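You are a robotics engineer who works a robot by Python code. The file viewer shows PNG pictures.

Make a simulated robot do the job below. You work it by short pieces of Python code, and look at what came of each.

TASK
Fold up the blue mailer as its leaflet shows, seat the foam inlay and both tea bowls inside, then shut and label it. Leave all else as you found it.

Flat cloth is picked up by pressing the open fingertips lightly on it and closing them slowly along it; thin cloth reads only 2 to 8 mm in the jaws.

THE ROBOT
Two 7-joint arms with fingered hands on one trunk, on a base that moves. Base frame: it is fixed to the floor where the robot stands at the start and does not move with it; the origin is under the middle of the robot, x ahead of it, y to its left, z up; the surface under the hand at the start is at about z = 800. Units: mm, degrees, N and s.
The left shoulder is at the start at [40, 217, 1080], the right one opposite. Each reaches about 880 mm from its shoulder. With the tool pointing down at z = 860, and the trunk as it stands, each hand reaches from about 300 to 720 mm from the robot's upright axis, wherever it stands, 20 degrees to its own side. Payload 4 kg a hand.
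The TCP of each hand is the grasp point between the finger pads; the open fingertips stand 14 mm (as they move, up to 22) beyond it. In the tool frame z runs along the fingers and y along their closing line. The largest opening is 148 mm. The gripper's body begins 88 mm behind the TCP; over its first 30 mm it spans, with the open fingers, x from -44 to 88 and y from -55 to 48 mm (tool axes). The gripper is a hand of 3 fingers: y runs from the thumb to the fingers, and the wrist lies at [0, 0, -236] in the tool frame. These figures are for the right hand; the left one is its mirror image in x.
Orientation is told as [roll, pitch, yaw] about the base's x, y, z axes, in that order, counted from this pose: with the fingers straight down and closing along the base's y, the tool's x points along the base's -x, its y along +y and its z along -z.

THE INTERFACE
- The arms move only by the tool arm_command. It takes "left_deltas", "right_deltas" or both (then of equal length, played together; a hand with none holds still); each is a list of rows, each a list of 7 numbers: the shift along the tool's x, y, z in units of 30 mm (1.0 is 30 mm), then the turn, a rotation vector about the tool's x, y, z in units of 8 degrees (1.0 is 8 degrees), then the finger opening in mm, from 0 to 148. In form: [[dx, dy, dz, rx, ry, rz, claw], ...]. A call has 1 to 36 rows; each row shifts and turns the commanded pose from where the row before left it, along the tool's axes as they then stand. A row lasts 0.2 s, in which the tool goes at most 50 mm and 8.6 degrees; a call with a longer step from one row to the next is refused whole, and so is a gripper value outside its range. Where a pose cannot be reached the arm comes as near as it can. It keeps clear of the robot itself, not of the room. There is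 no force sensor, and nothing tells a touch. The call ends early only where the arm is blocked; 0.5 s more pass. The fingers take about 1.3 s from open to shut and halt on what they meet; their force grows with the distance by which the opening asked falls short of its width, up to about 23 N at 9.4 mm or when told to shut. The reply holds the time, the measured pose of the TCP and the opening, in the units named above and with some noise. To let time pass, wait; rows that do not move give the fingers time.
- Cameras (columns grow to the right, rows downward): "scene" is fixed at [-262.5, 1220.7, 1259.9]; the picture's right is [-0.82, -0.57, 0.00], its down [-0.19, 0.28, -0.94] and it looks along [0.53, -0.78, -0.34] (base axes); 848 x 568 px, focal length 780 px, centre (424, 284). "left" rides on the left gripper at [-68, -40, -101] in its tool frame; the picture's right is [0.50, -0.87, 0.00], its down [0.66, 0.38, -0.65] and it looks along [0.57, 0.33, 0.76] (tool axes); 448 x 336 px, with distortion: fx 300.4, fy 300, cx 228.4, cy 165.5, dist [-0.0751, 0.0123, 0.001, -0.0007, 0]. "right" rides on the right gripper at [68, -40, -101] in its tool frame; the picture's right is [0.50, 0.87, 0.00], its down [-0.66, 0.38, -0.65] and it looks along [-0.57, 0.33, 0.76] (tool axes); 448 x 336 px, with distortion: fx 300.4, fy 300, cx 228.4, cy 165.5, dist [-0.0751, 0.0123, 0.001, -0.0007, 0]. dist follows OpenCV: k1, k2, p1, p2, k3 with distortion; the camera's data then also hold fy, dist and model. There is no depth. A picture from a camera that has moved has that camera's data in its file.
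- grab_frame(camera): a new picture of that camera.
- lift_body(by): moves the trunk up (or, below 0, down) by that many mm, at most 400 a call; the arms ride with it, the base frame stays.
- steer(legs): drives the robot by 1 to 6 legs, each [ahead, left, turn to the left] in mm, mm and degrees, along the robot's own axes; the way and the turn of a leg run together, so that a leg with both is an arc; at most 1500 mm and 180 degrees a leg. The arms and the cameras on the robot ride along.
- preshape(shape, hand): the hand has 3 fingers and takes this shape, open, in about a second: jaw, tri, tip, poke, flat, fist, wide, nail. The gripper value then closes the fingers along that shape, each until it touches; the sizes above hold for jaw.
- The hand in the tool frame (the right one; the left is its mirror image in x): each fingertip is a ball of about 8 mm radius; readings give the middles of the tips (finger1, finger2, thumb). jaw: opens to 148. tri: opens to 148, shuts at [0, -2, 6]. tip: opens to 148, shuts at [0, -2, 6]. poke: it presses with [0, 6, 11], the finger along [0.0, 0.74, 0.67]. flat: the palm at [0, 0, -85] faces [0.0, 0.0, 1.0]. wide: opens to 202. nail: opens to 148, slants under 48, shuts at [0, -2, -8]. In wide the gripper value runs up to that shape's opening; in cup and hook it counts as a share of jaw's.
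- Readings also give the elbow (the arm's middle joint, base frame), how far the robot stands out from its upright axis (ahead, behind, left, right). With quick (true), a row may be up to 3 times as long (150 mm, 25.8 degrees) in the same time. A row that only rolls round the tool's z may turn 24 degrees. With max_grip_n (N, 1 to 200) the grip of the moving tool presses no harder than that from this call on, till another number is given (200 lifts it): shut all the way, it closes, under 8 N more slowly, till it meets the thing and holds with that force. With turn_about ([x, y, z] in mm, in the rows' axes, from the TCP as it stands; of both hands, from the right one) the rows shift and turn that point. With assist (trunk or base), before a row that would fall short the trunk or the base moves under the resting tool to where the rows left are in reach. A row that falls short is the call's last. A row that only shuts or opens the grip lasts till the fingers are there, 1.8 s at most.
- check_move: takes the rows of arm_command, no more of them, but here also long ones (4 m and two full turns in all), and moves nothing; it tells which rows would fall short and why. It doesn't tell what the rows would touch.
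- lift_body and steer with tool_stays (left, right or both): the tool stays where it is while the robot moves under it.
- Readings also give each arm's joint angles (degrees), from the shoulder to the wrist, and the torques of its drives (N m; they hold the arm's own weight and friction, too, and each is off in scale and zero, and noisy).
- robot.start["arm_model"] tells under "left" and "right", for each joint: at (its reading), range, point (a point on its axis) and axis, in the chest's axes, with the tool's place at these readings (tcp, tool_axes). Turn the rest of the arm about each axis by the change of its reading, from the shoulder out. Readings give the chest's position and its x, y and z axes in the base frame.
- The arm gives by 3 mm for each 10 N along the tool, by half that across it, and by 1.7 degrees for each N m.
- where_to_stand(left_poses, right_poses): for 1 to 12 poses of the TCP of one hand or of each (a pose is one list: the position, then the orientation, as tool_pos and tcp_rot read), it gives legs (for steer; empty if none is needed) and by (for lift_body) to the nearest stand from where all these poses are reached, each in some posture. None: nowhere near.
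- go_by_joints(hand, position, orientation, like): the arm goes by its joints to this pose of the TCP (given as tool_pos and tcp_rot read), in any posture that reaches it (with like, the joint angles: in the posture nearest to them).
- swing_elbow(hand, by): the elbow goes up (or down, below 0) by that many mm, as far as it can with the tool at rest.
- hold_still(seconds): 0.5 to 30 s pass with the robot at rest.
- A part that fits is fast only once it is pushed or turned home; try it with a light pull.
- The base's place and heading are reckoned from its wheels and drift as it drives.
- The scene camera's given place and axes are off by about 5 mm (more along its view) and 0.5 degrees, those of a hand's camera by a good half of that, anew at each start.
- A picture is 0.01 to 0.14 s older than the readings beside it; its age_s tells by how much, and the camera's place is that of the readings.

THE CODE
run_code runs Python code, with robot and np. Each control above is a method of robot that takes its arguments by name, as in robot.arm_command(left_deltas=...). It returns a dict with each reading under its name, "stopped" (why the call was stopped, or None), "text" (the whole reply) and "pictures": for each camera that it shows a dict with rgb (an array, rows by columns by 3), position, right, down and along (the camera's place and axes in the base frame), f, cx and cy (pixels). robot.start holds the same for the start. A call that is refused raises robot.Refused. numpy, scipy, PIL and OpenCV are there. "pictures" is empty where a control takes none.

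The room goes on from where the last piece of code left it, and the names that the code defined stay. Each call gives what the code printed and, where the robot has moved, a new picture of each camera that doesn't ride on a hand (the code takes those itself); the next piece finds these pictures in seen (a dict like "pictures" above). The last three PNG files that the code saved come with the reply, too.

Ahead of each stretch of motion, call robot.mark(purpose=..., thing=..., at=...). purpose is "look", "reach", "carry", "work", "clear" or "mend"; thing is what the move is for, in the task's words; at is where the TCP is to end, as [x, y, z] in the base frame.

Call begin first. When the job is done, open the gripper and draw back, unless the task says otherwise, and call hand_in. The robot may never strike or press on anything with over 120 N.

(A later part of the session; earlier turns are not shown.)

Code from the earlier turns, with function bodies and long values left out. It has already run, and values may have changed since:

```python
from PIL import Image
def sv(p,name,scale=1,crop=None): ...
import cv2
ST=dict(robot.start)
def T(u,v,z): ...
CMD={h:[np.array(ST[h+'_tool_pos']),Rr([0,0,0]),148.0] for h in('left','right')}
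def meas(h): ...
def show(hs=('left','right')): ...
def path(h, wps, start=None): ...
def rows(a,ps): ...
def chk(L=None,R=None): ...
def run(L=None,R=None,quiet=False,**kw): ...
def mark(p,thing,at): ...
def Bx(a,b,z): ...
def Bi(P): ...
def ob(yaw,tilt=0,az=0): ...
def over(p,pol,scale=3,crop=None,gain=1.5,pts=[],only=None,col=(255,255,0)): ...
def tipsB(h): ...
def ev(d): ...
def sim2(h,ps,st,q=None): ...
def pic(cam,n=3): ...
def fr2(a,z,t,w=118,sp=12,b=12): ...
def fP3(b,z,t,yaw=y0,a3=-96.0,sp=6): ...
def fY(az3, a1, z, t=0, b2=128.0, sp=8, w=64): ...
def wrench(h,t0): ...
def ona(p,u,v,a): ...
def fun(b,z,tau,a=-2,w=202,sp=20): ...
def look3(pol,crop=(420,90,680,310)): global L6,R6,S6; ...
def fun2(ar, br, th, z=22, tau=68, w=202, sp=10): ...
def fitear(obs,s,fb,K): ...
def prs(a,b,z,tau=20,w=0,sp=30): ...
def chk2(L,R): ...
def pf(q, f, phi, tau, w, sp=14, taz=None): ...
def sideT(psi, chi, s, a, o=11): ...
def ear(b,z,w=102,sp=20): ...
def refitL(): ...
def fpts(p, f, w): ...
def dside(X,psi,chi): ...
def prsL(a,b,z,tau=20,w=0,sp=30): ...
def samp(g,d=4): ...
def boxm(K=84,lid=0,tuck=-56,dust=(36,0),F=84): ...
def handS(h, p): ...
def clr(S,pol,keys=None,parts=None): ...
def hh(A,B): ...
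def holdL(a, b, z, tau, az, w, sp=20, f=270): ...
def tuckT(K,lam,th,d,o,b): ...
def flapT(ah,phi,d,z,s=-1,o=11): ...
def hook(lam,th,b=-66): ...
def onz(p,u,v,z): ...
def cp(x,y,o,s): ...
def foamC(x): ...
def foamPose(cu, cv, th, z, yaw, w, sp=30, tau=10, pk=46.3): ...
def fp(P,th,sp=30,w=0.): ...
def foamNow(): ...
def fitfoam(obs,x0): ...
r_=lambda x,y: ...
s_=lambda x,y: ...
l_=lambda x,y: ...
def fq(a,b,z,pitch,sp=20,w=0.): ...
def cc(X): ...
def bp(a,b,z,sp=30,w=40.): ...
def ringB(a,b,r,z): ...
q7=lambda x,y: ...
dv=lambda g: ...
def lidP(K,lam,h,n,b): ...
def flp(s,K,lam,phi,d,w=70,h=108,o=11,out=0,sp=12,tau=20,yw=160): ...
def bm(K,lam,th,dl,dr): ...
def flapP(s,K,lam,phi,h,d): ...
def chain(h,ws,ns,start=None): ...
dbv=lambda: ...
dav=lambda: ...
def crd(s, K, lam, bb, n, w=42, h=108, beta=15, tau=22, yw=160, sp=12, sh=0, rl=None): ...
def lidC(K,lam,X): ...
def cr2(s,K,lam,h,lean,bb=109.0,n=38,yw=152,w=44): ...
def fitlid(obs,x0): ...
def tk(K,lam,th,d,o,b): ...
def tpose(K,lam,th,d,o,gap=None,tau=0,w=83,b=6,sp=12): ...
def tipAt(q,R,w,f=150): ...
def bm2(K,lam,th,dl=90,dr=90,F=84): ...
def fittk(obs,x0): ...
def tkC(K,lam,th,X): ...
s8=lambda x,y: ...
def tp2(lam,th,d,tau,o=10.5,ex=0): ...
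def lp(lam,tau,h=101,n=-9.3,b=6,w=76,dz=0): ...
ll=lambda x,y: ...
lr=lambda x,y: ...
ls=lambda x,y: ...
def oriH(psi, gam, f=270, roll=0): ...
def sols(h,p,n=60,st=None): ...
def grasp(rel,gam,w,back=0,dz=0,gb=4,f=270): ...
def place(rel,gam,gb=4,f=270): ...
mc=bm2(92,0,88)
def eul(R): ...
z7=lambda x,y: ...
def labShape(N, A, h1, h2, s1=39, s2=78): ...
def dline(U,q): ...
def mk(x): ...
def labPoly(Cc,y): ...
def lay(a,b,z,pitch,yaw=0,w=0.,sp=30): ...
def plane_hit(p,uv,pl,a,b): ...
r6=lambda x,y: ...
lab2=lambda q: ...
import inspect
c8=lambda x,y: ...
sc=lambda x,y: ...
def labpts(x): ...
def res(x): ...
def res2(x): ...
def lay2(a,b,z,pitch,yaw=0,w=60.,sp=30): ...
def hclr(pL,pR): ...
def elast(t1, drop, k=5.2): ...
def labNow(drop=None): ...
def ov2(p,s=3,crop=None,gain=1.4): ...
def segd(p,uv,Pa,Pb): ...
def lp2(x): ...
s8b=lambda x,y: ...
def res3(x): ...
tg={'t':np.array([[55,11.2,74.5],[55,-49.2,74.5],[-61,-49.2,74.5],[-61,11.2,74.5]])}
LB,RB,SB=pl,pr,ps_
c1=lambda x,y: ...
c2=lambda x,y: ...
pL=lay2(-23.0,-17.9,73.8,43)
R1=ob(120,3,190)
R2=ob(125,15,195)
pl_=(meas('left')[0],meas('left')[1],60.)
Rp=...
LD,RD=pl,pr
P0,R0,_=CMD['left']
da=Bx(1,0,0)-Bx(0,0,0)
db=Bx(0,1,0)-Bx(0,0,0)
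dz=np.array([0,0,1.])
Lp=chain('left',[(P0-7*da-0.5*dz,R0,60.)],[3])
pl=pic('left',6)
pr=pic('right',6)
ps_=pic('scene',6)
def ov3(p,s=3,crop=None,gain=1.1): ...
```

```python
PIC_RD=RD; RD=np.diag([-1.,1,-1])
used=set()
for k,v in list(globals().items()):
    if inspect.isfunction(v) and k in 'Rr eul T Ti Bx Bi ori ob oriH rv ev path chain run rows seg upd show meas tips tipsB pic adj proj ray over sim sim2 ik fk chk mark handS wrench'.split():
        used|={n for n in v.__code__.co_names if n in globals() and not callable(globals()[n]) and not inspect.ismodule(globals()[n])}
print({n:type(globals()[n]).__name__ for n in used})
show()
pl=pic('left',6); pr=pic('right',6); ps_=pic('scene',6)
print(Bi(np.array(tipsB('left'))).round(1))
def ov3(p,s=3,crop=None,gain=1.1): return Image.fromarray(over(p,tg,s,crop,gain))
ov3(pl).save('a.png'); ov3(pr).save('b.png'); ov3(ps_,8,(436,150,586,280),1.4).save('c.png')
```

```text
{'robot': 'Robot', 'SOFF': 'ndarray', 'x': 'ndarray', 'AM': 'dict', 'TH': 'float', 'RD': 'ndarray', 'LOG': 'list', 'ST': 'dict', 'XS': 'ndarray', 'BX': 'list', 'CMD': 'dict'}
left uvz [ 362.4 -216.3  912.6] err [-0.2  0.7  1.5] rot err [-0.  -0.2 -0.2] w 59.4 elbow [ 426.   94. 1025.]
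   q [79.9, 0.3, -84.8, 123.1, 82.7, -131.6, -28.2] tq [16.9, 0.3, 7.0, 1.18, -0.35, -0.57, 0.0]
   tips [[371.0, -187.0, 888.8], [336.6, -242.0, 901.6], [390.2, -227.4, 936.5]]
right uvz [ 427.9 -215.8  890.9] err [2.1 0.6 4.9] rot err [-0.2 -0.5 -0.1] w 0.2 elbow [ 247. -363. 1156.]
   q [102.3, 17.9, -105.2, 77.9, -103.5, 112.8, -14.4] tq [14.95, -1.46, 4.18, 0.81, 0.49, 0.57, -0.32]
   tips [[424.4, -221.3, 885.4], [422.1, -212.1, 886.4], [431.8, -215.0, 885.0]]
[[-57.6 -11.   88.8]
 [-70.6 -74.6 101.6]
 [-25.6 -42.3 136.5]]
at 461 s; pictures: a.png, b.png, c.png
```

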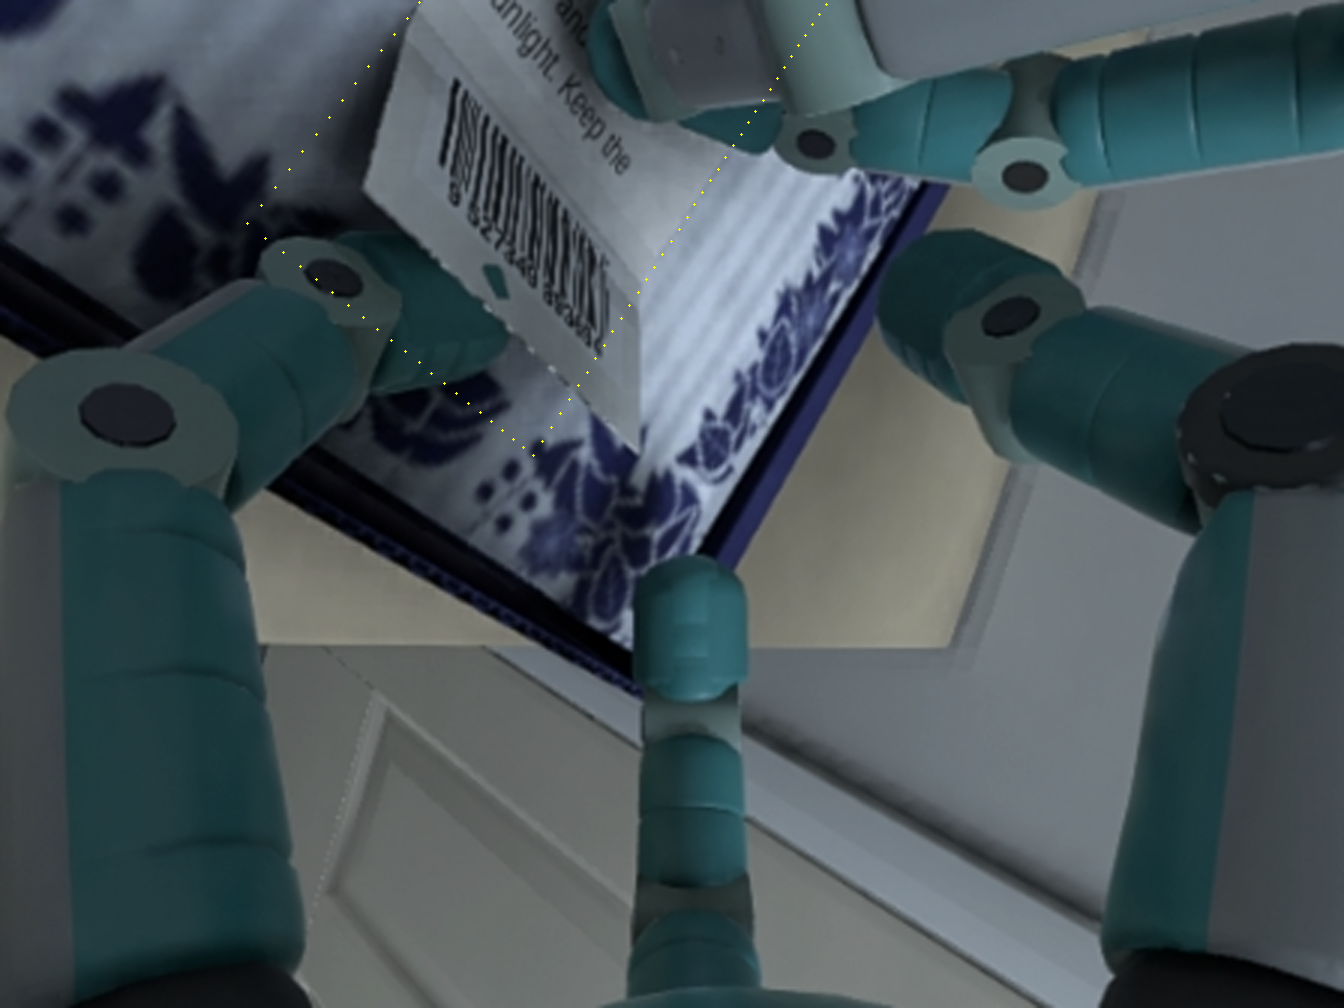

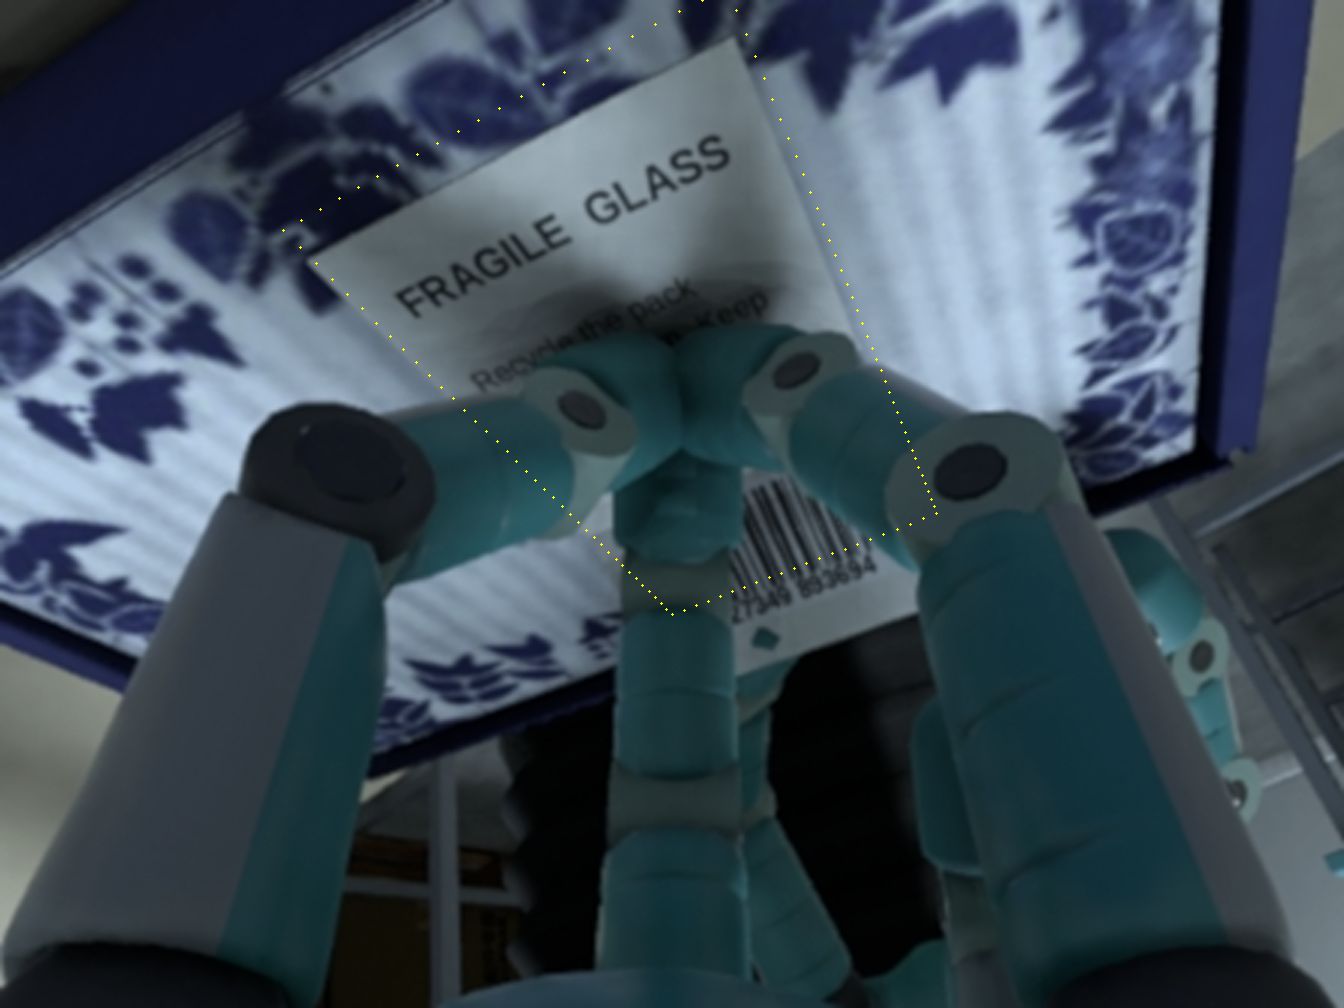

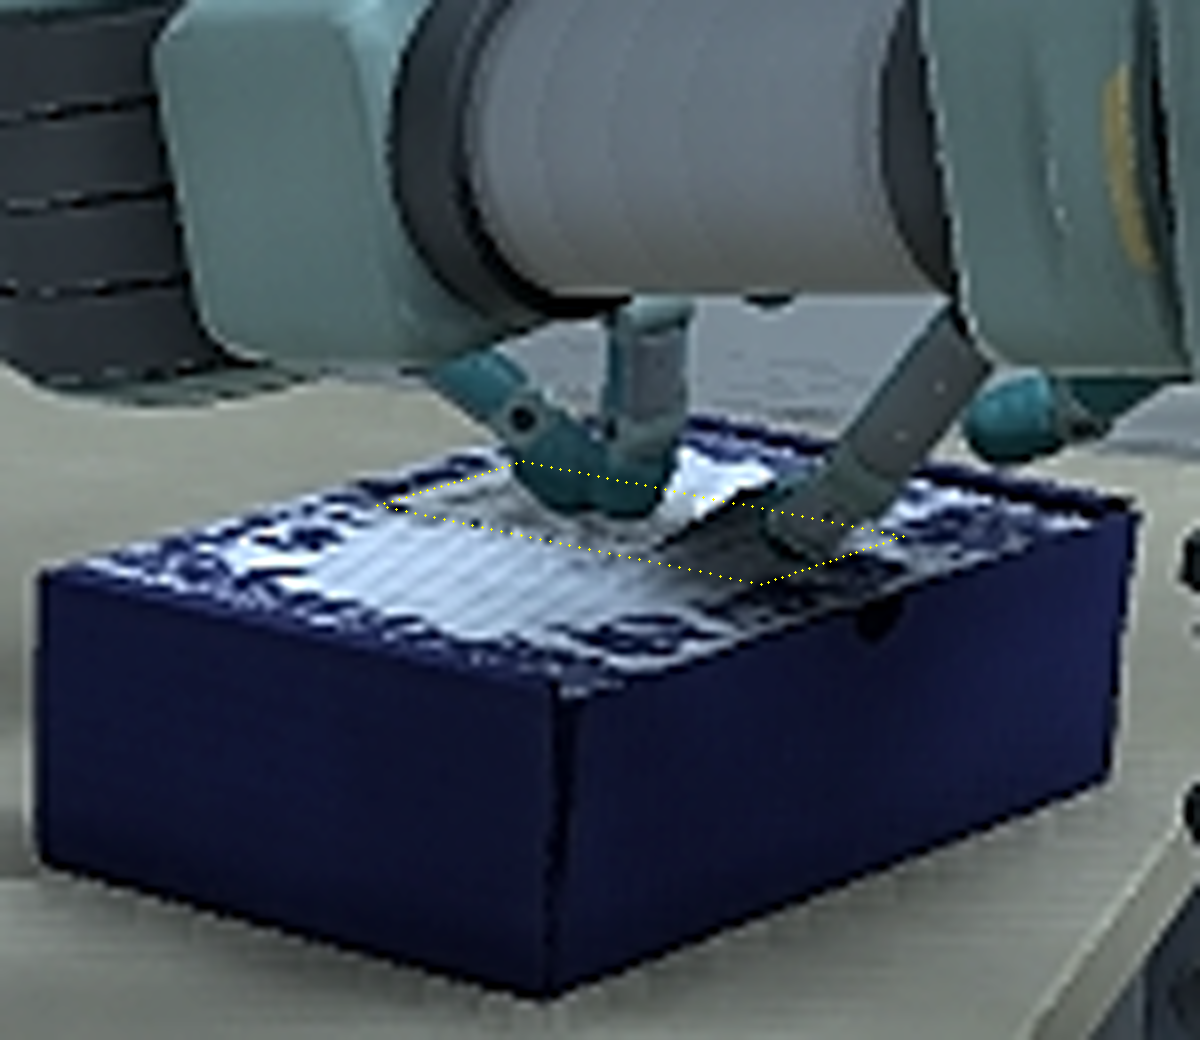

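```python
P0,R0,_=CMD['left']
Lp=chain('left',[(P0-12*da,R0,60.),(P0-24*da+3*dz,R0,60.)],[2,2])
mark('clear','label',Lp[-1][0])
r=run(L=Lp)
pl=pic('left',6); pr=pic('right',6); ps_=pic('scene',6)
print(Bi(np.array(tipsB('left'))).round(1))
ov3(pl).save('a.png'); ov3(pr).save('b.png'); ov3(ps_,8,(436,150,586,280),1.4).save('c.png')
```

```text
>> ["left joints allow a turn about the tool's z of: [150.0, -190.0]"]
left uvz [ 339.5 -208.6  913.9] err [-0.7  0.  -0.2] rot err [-0.  -0.2 -0.2] w 59.4 elbow [ 421.   82. 1046.]
   q [83.3, -1.7, -87.7, 126.5, 88.0, -135.2, -18.7] tq [15.44, -0.14, 7.28, 0.73, -0.5, -0.56, -0.07]
   tips [[348.0, -179.3, 890.1], [313.7, -234.3, 902.9], [367.2, -219.8, 937.8]]
[[-81.8 -11.9  90.1]
 [-94.8 -75.4 102.9]
 [-49.7 -43.1 137.8]]
at 463 s; pictures: scene, a.png, b.png, c.png
```

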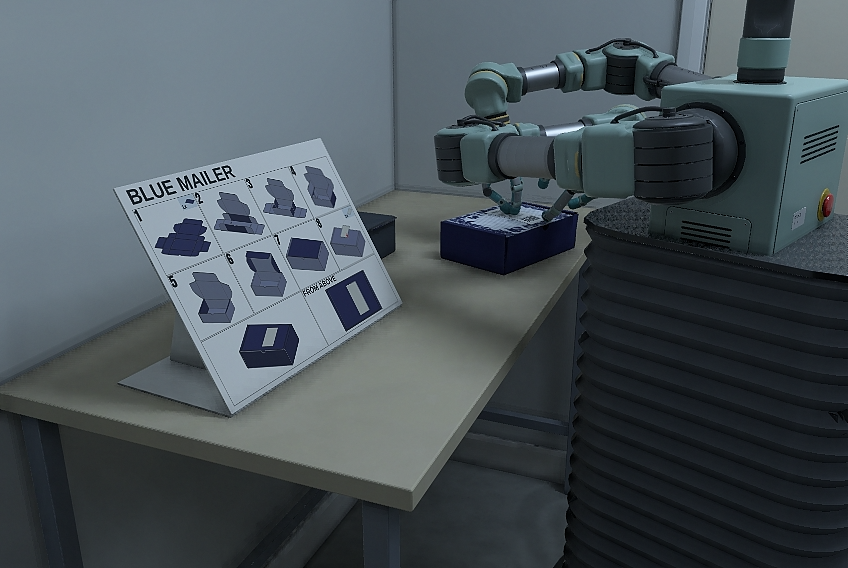

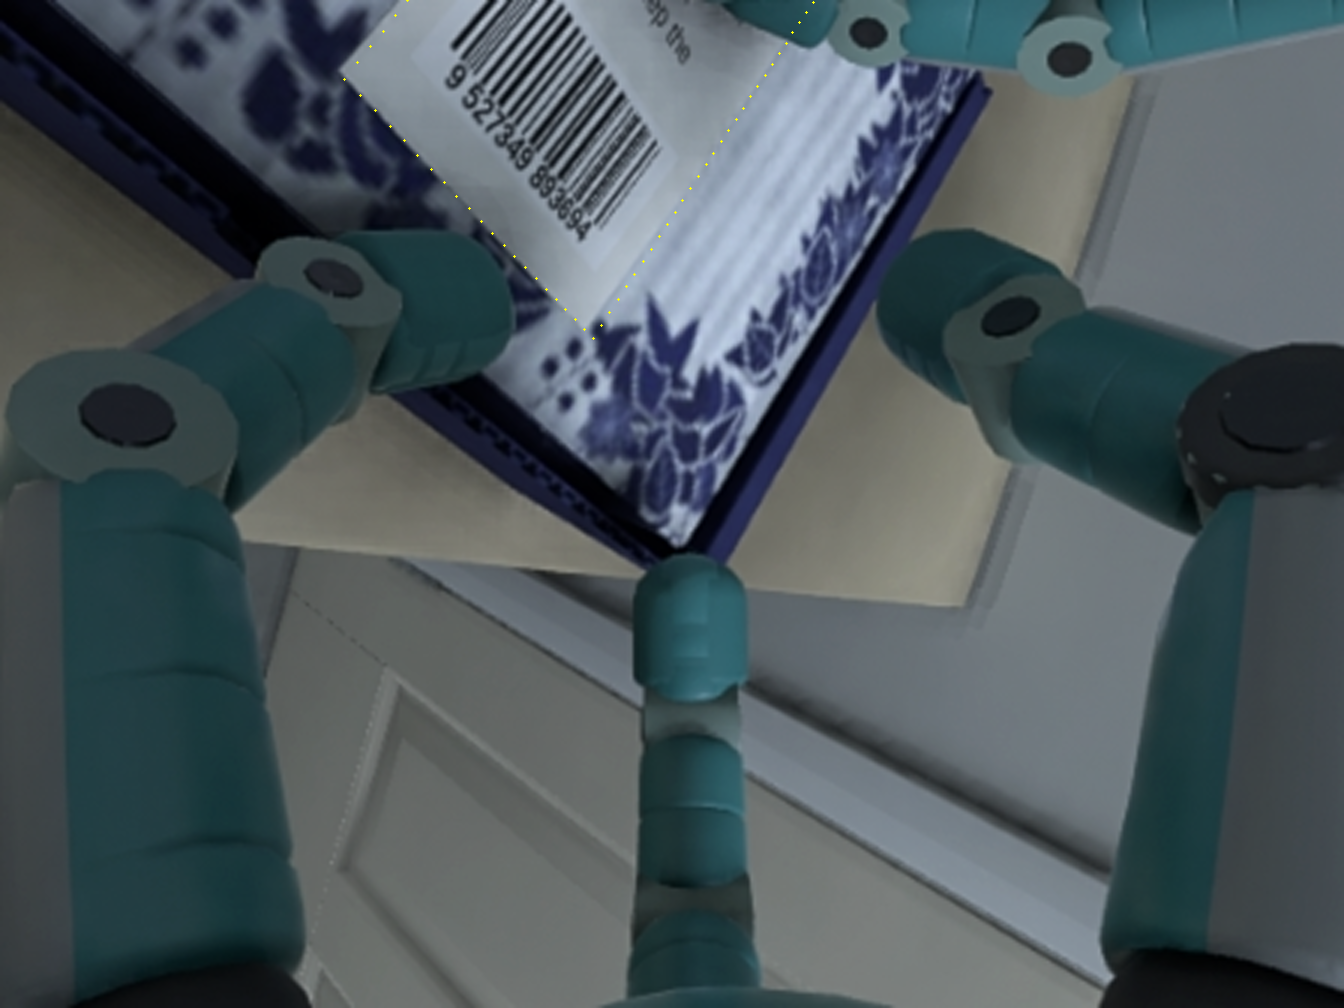

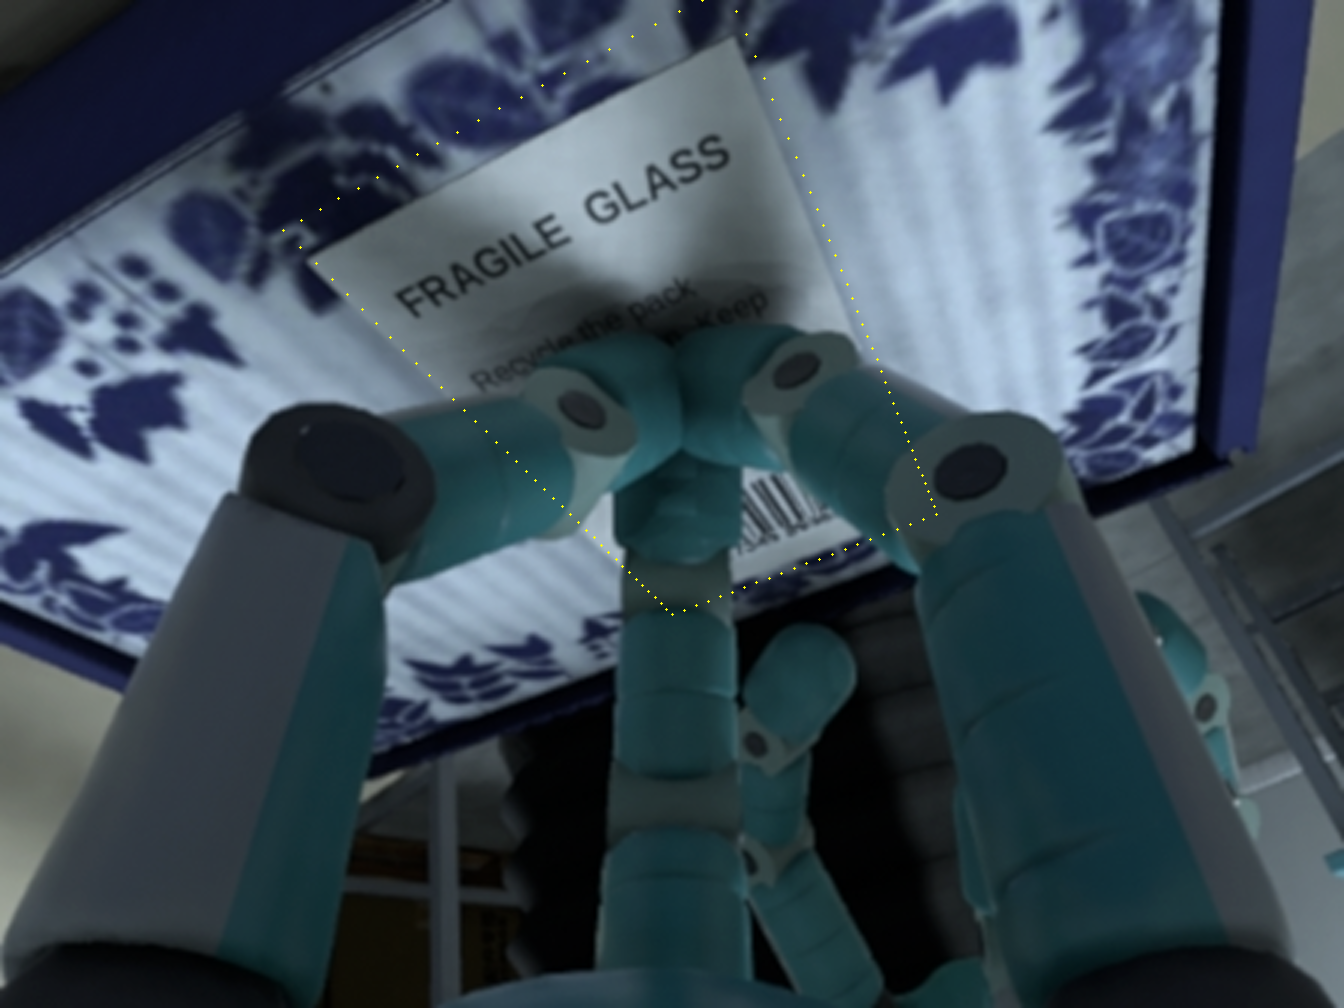

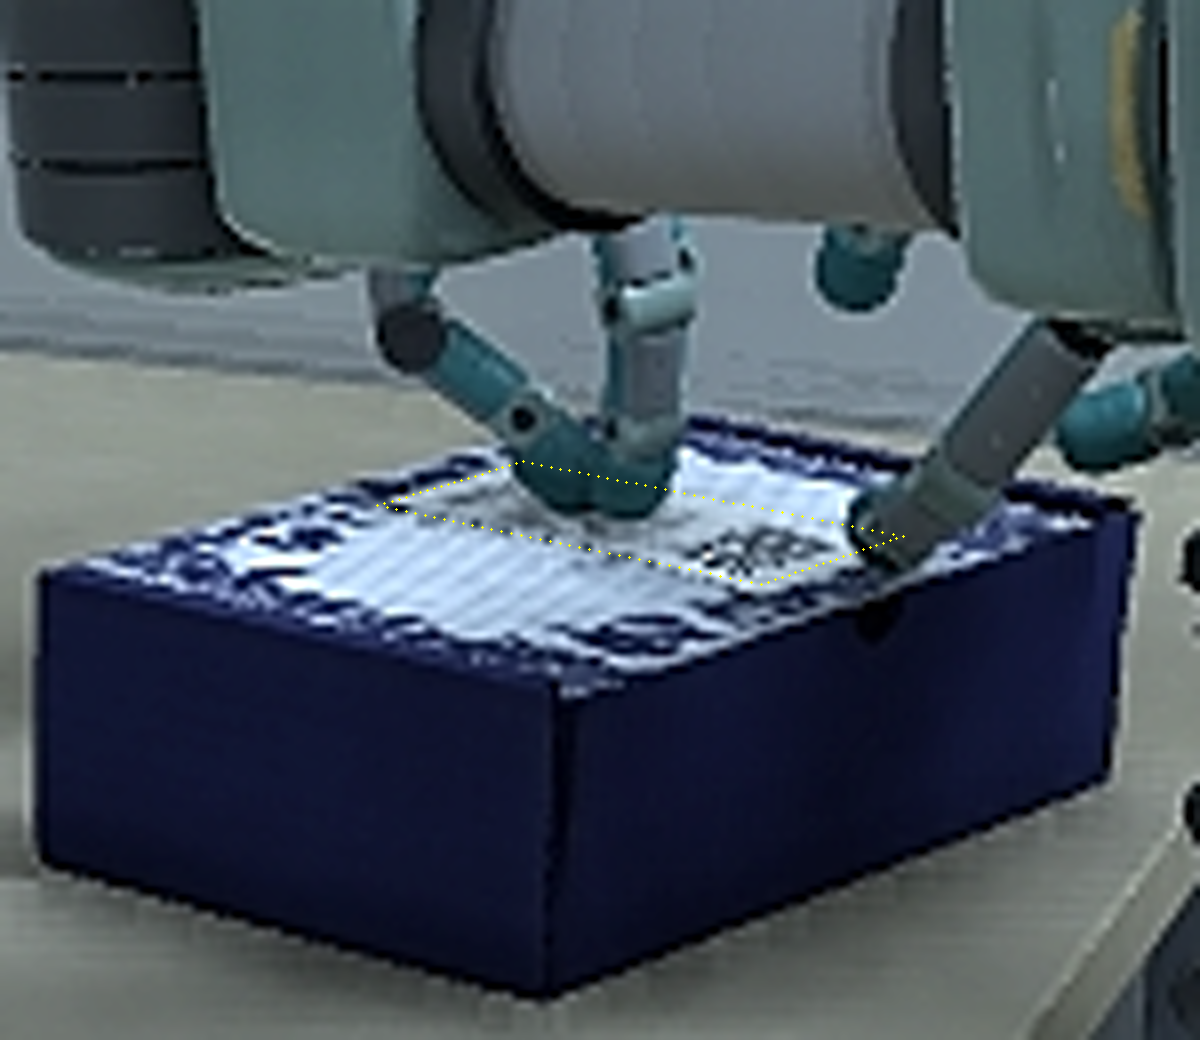

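```python
P0,R0,_=CMD['left']
Lp=path('left',[(P0+22*dz+12*db-3*da,R0,60.,14),(T(372,-120,975),oriH(-36,50),60.,36),(T(440,-10,985),oriH(-26,56),60.,36)])
R3=ob(115,2,190)
Rp=[CMD['right']]*2+chain('right',[(Bx(2,-19.5,96),ob(124,13,195),0.),(Bx(-10,-19.5,101),ob(121,9,193),0.),(Bx(-26,-19.5,101),ob(118,5,191),0.),(Bx(-40,-19.5,96),R3,0.),(Bx(-43,-19.5,90),R3,0.),(Bx(-44,-19.5,85.5),R3,0.)],[1]*6)
Rp=Rp+[Rp[-1]]*3
n=max(len(Lp),len(Rp)); print(len(Lp),len(Rp),[hclr(Lp[min(i,len(Lp)-1)],Rp[min(i,len(Rp)-1)])[0] for i in range(n)])
print([min(clr(handS('left',p),mc).values()) for p in Lp])
chk(L=Lp,R=Rp)
```

```text
9 11 [27.7, 26.6, 10.1, 2.8, 16.8, 31.3, 60.5, 86.4, 109.8, 109.8, 109.8]
[(16, '150'), (27, '150'), (42, '150'), (57, '150'), (73, '150'), (74, '150'), (78, '30'), (80, '30'), (88, '30')]
left 9 rows; ik err 0.3 elbow v 89.0 286.0 z 1052.0 end [ 456.  286. 1123.] q [  95.   31.  -74.  135.  119. -131.  -40.]
   every row is in reach
right 11 rows; ik err 0.2 elbow v -413.0 -362.0 z 1144.0 end [ 208. -413. 1144.] q [ 101.   28.  -99.  105. -112.  103.   19.]
   every row is in reach
at 463 s; pictures: scene
```

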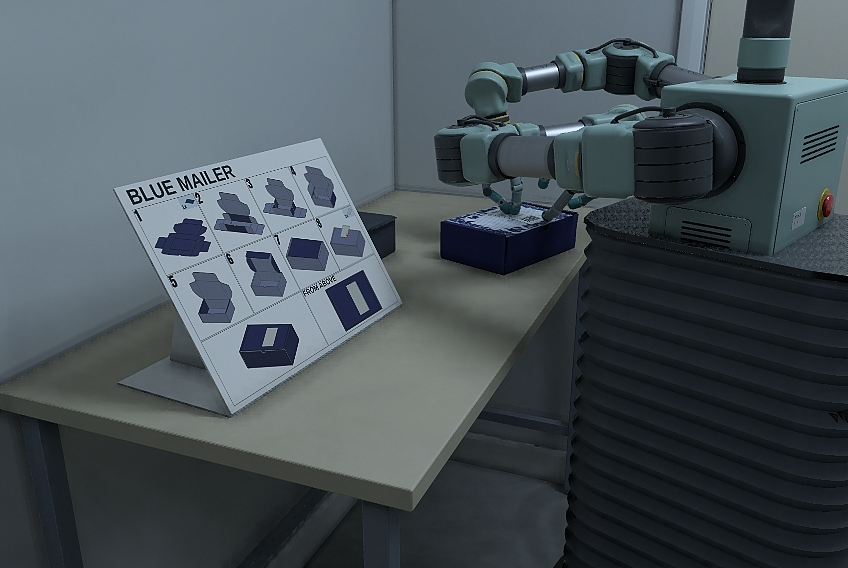

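```python
Rp=[CMD['right']]*2+Rp
n=max(len(Lp),len(Rp)); cl=[hclr(Lp[min(i,len(Lp)-1)],Rp[min(i,len(Rp)-1)])[0] for i in range(n)]; print(cl)
assert min(cl)>9
mark('work','label',Rp[-1][0])
r=run(L=Lp,R=Rp)
pl=pic('left',6); pr=pic('right',6); ps_=pic('scene',6)
print(Bi(np.array(tipsB('right'))).round(1))
ov3(pl).save('a.png'); ov3(pr).save('b.png'); ov3(ps_,8,(436,150,586,280),1.4).save('c.png')
```

```text
[27.7, 26.6, 17.3, 23.5, 34.8, 48.5, 63.2, 89.4, 110.4, 109.8, 109.8, 109.8, 109.8]
>> ["left joints allow a turn about the tool's z of: [150.0, -220.0]", "right joints allow a turn about the tool's z of: [180.0, -190.0]"]
left uvz [441.4  -9.1 982.4] err [ 1.4  0.9 -2.6] rot err [ 0.1 -0.  -0.1] w 59.4 elbow [ 456.  288. 1128.]
   q [96.9, 31.3, -74.3, 135.1, 120.2, -130.0, -40.0] tq [16.26, 0.5, 6.8, -0.54, -0.28, -0.45, 0.0]
   tips [[445.2, 26.1, 966.9], [416.0, -33.2, 967.4], [472.4, -23.7, 999.3]]
right uvz [ 384.8 -197.6  887.9] err [4.  2.  2.4] rot err [-0.1 -0.3 -0.2] w 0.2 elbow [ 207. -415. 1144.]
   q [101.7, 27.9, -97.7, 105.6, -111.7, 103.6, 19.6] tq [15.18, -1.52, 5.86, 0.38, 0.38, 0.33, -0.3]
   tips [[381.6, -202.7, 881.9], [380.8, -193.3, 882.1], [389.9, -197.8, 883.0]]
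[[-42.2 -22.1  81.9]
 [-46.2 -13.5  82.1]
 [-36.1 -14.6  83. ]]
at 466 s; pictures: scene, a.png, b.png, c.png
```

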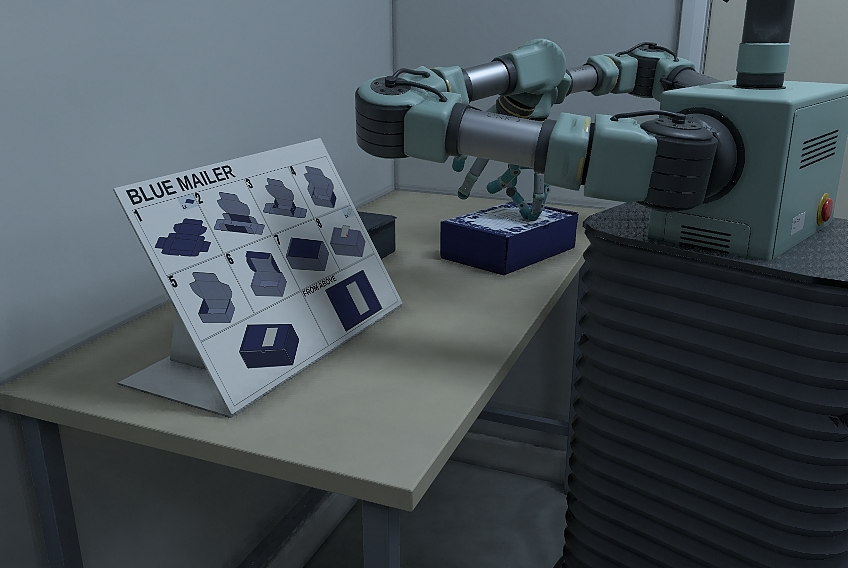

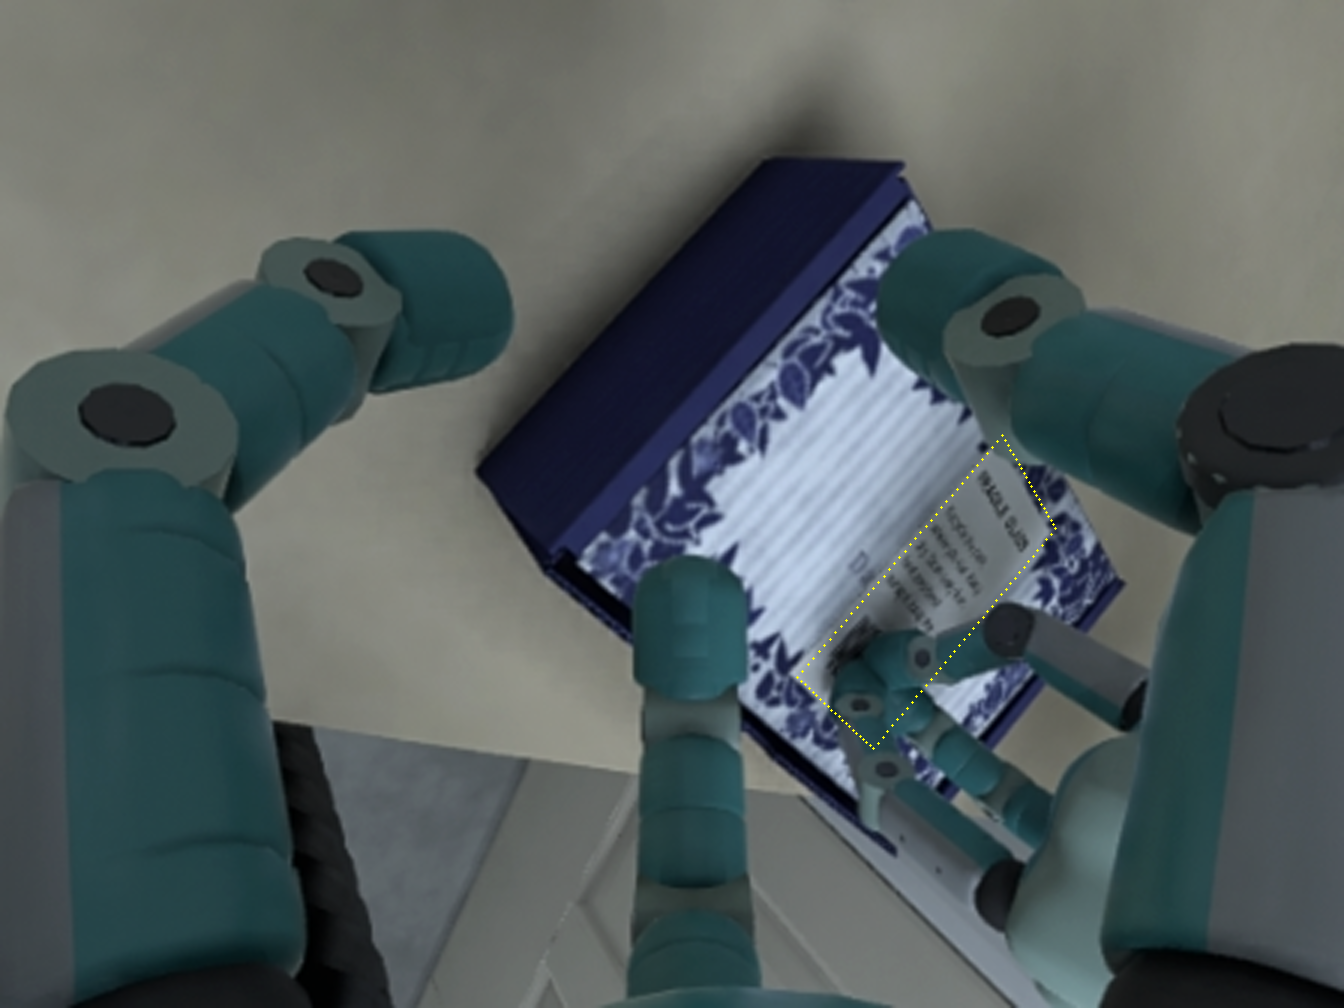

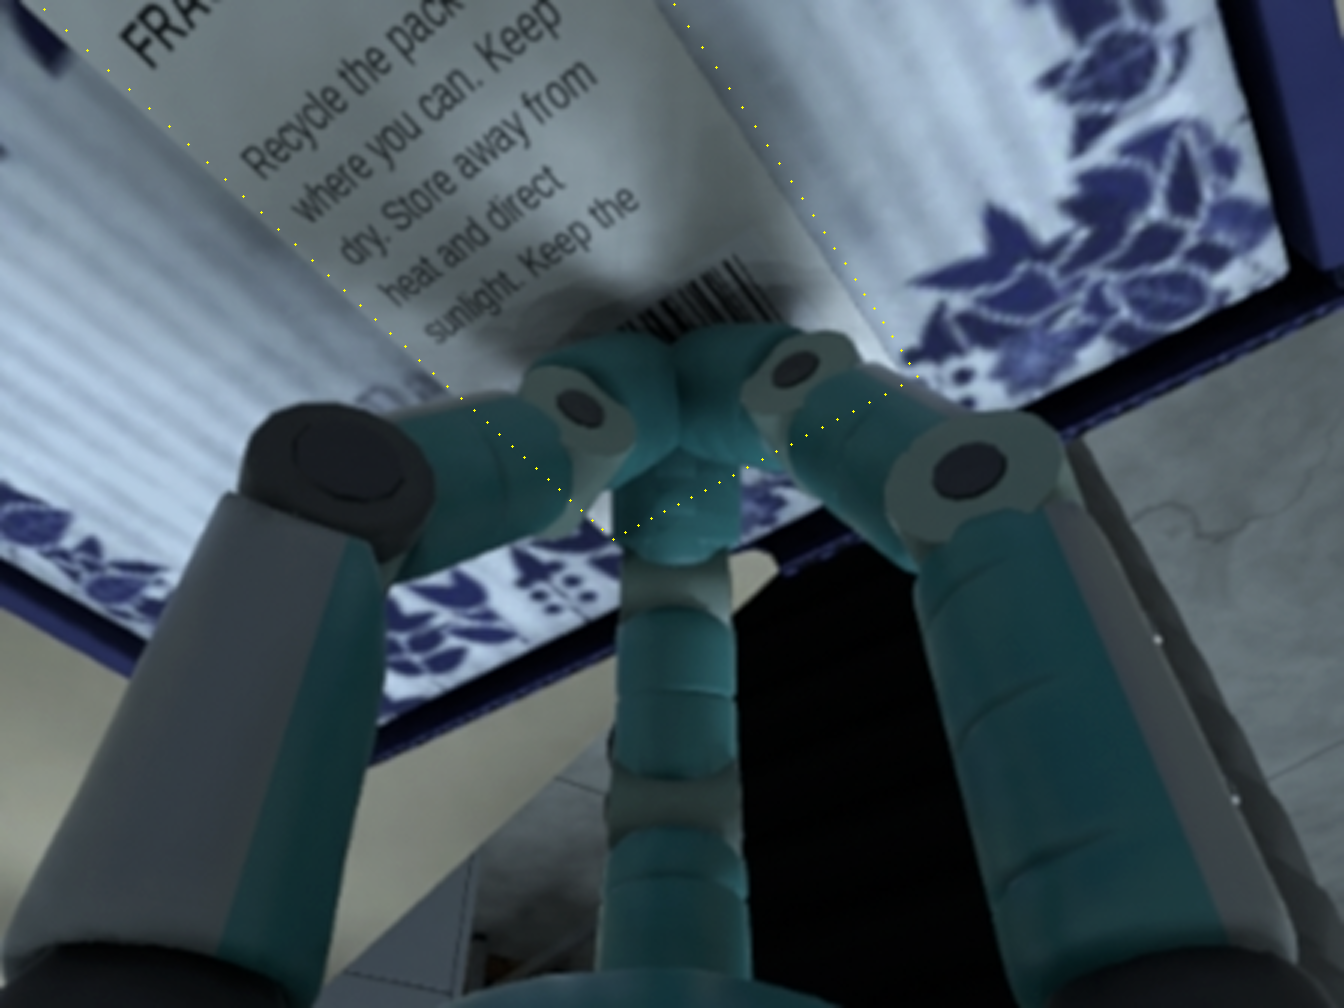

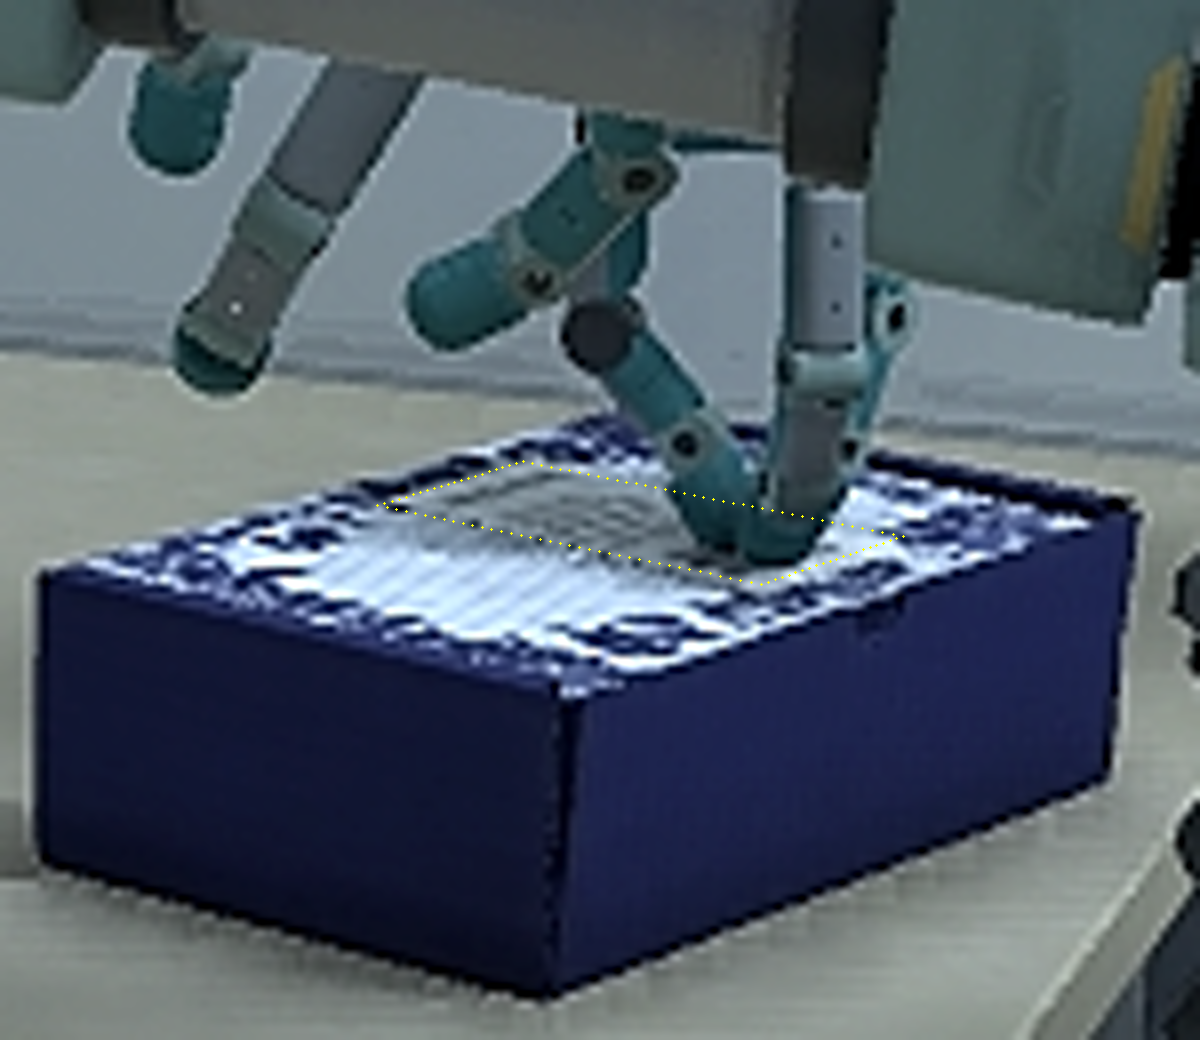

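```python
SE=pic('scene',12)
a=np.clip(np.asarray(SB['rgb'])*1.5,0,255)[195:245,436:586]; b=np.clip(np.asarray(SE['rgb'])*1.5,0,255)[195:245,436:586]
sv(np.concatenate([a,b],0),'a.png',9)
g=lambda p:np.asarray(p['rgb']).mean(2).astype(np.float32)
for nm,(x0,y0,x1,y1) in {'back-left lid':(452,212,484,226),'front-left lid':(500,224,526,236),'front-right lid':(552,208,572,219),'box bottom':(440,252,520,277)}.items():
    A_=cv2.resize(g(SB)[y0:y1,x0:x1],None,fx=8,fy=8,interpolation=cv2.INTER_CUBIC); B_=cv2.resize(g(SE)[y0-4:y1+4,x0-4:x1+4],None,fx=8,fy=8,interpolation=cv2.INTER_CUBIC)
    m=cv2.matchTemplate(B_,A_,cv2.TM_CCOEFF_NORMED); _,v,_,l=cv2.minMaxLoc(m); print(nm,(np.array(l)/8-4),round(v,2))
```

```text
back-left lid [0.125 0.   ] 0.96
front-left lid [0.25 0.  ] 0.96
front-right lid [0.25 0.  ] 0.89
box bottom [0.125 0.   ] 0.97
at 466 s; pictures: a.png
```

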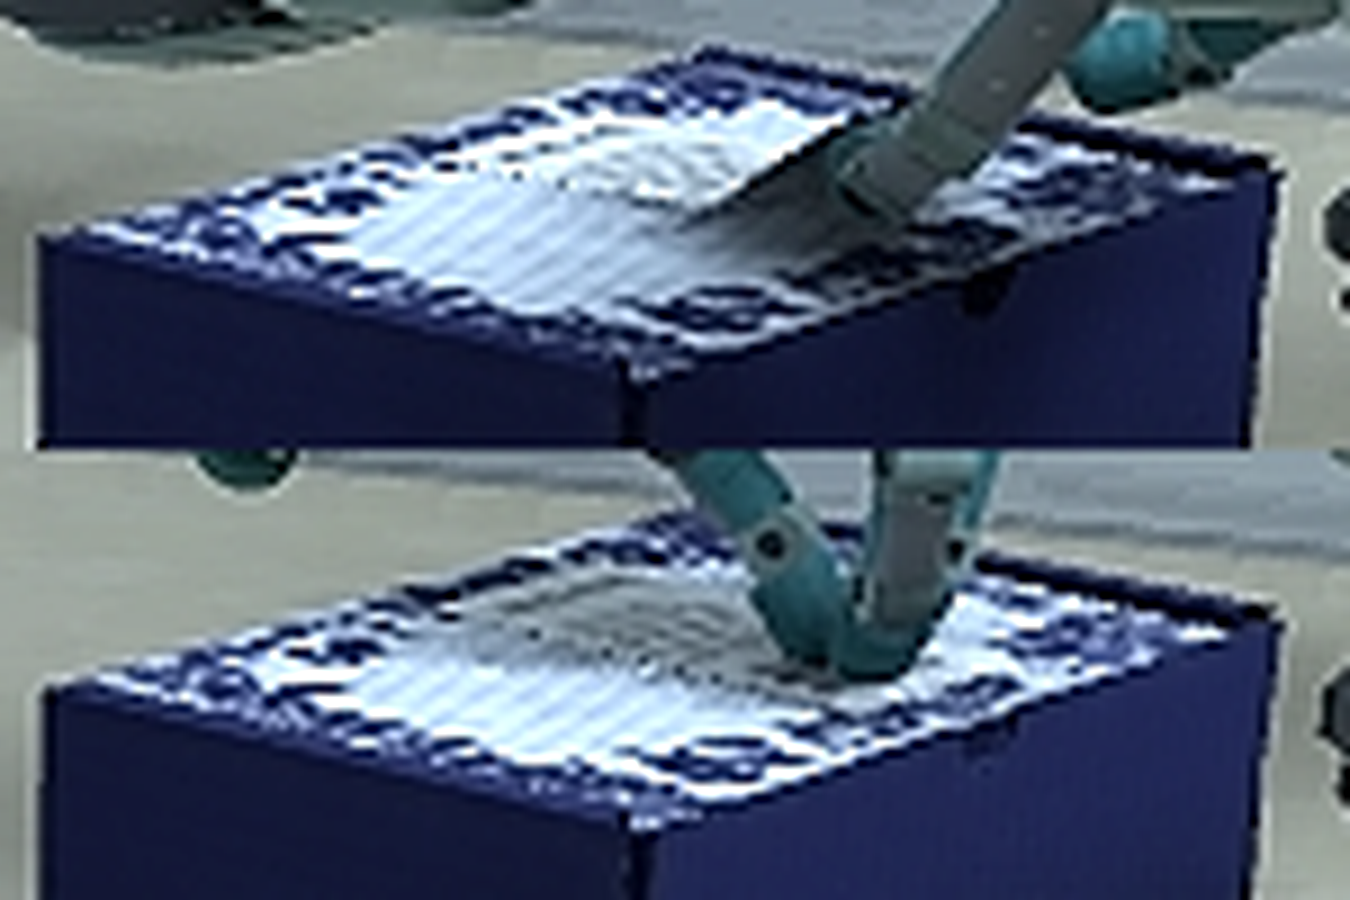

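```python
Rp=[[Bx(-44.5,-19.5,83),R3,0.]]*4
mark('work','label',Rp[-1][0]); r=run(R=Rp)
Rq=path('right',[(Bx(-44,-20,104),R3,0.,11),(Bx(-25,-70,160),ob(105,4,120),40.,30),(Bx(0,-125,200),ob(92,8,90),70.,30)])
print([min(clr(handS('right',p),mc).values()) for p in Rq]); sim2('right',Rq,ST)
print(robot.check_move(right_deltas=rows(CMD['right'],Rq))['text'].split('\n')[0])
```

```text
>> ["right joints allow a turn about the tool's z of: [180.0, -190.0]"]
right uvz [ 384.4 -197.5  887.7] err [4.1 2.  4.7] rot err [-0.1 -0.5 -0.2] w 0.2 elbow [ 205. -412. 1145.]
   q [101.6, 28.0, -97.7, 105.7, -111.9, 103.5, 19.8] tq [12.13, -2.43, 3.63, 0.55, 0.45, 0.24, -0.31]
   tips [[383.1, -204.5, 881.2], [381.8, -193.8, 881.6], [389.5, -197.7, 882.8]]
[(2, '270'), (13, '150'), (31, '270'), (50, '270'), (67, '30'), (78, '30'), (93, '30'), (108, '270')]
  right err 0.2 elbow v -465.0 -412.0 u 126.0 206.0 z 1147.0 qmin [ 102.   28.  -98.   93. -111.  104.   14.] qmax [ 112.   42.  -95.  104. -105.  112.   18.]
every row is in reach
at 467 s; pictures: scene
```

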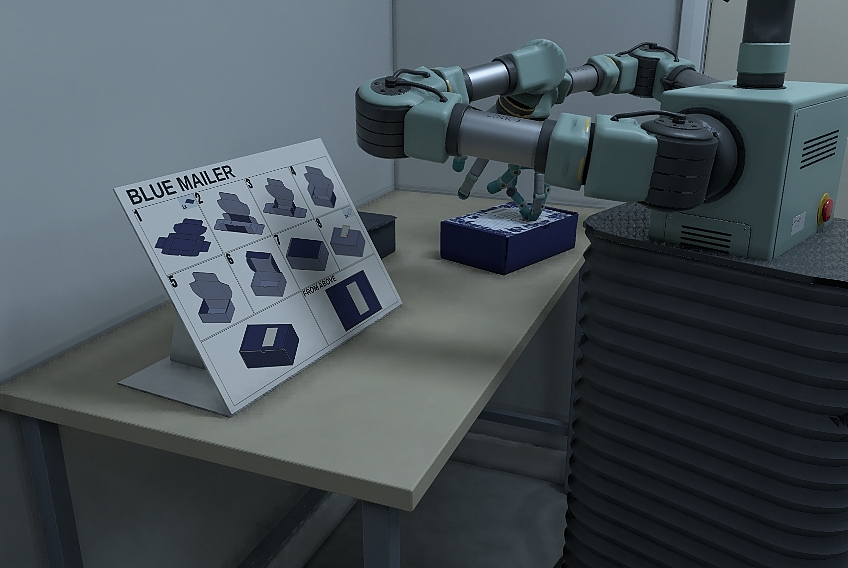

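```python
mark('clear','label',Rq[-1][0]); r=run(R=Rq)
pl=pic('left',8); pr=pic('right',8); ps_=pic('scene',10)
sv(np.clip(np.asarray(pl['rgb'])*1.3,0,255),'a.png',3); sv(np.clip(np.asarray(pr['rgb'])*1.3,0,255),'b.png',3); sv(np.clip(np.asarray(ps_['rgb'])*1.4,0,255),'c.png',8,(430,170,590,285))
```

```text
>> ["right joints allow a turn about the tool's z of: [190.0, -180.0]"]
right uvz [ 387.7 -312.8 1000.1] err [2.4 1.1 0.1] rot err [0.2 0.1 0.2] w 69.5 elbow [ 125. -464. 1186.]
   q [112.1, 42.0, -95.2, 93.9, -104.8, 112.2, 14.6] tq [16.91, -3.89, 7.75, -1.31, 0.16, 0.13, -0.33]
   tips [[357.0, -339.9, 988.8], [379.2, -270.1, 999.3], [428.6, -325.2, 993.6]]
at 470 s; pictures: scene, a.png, b.png, c.png
```

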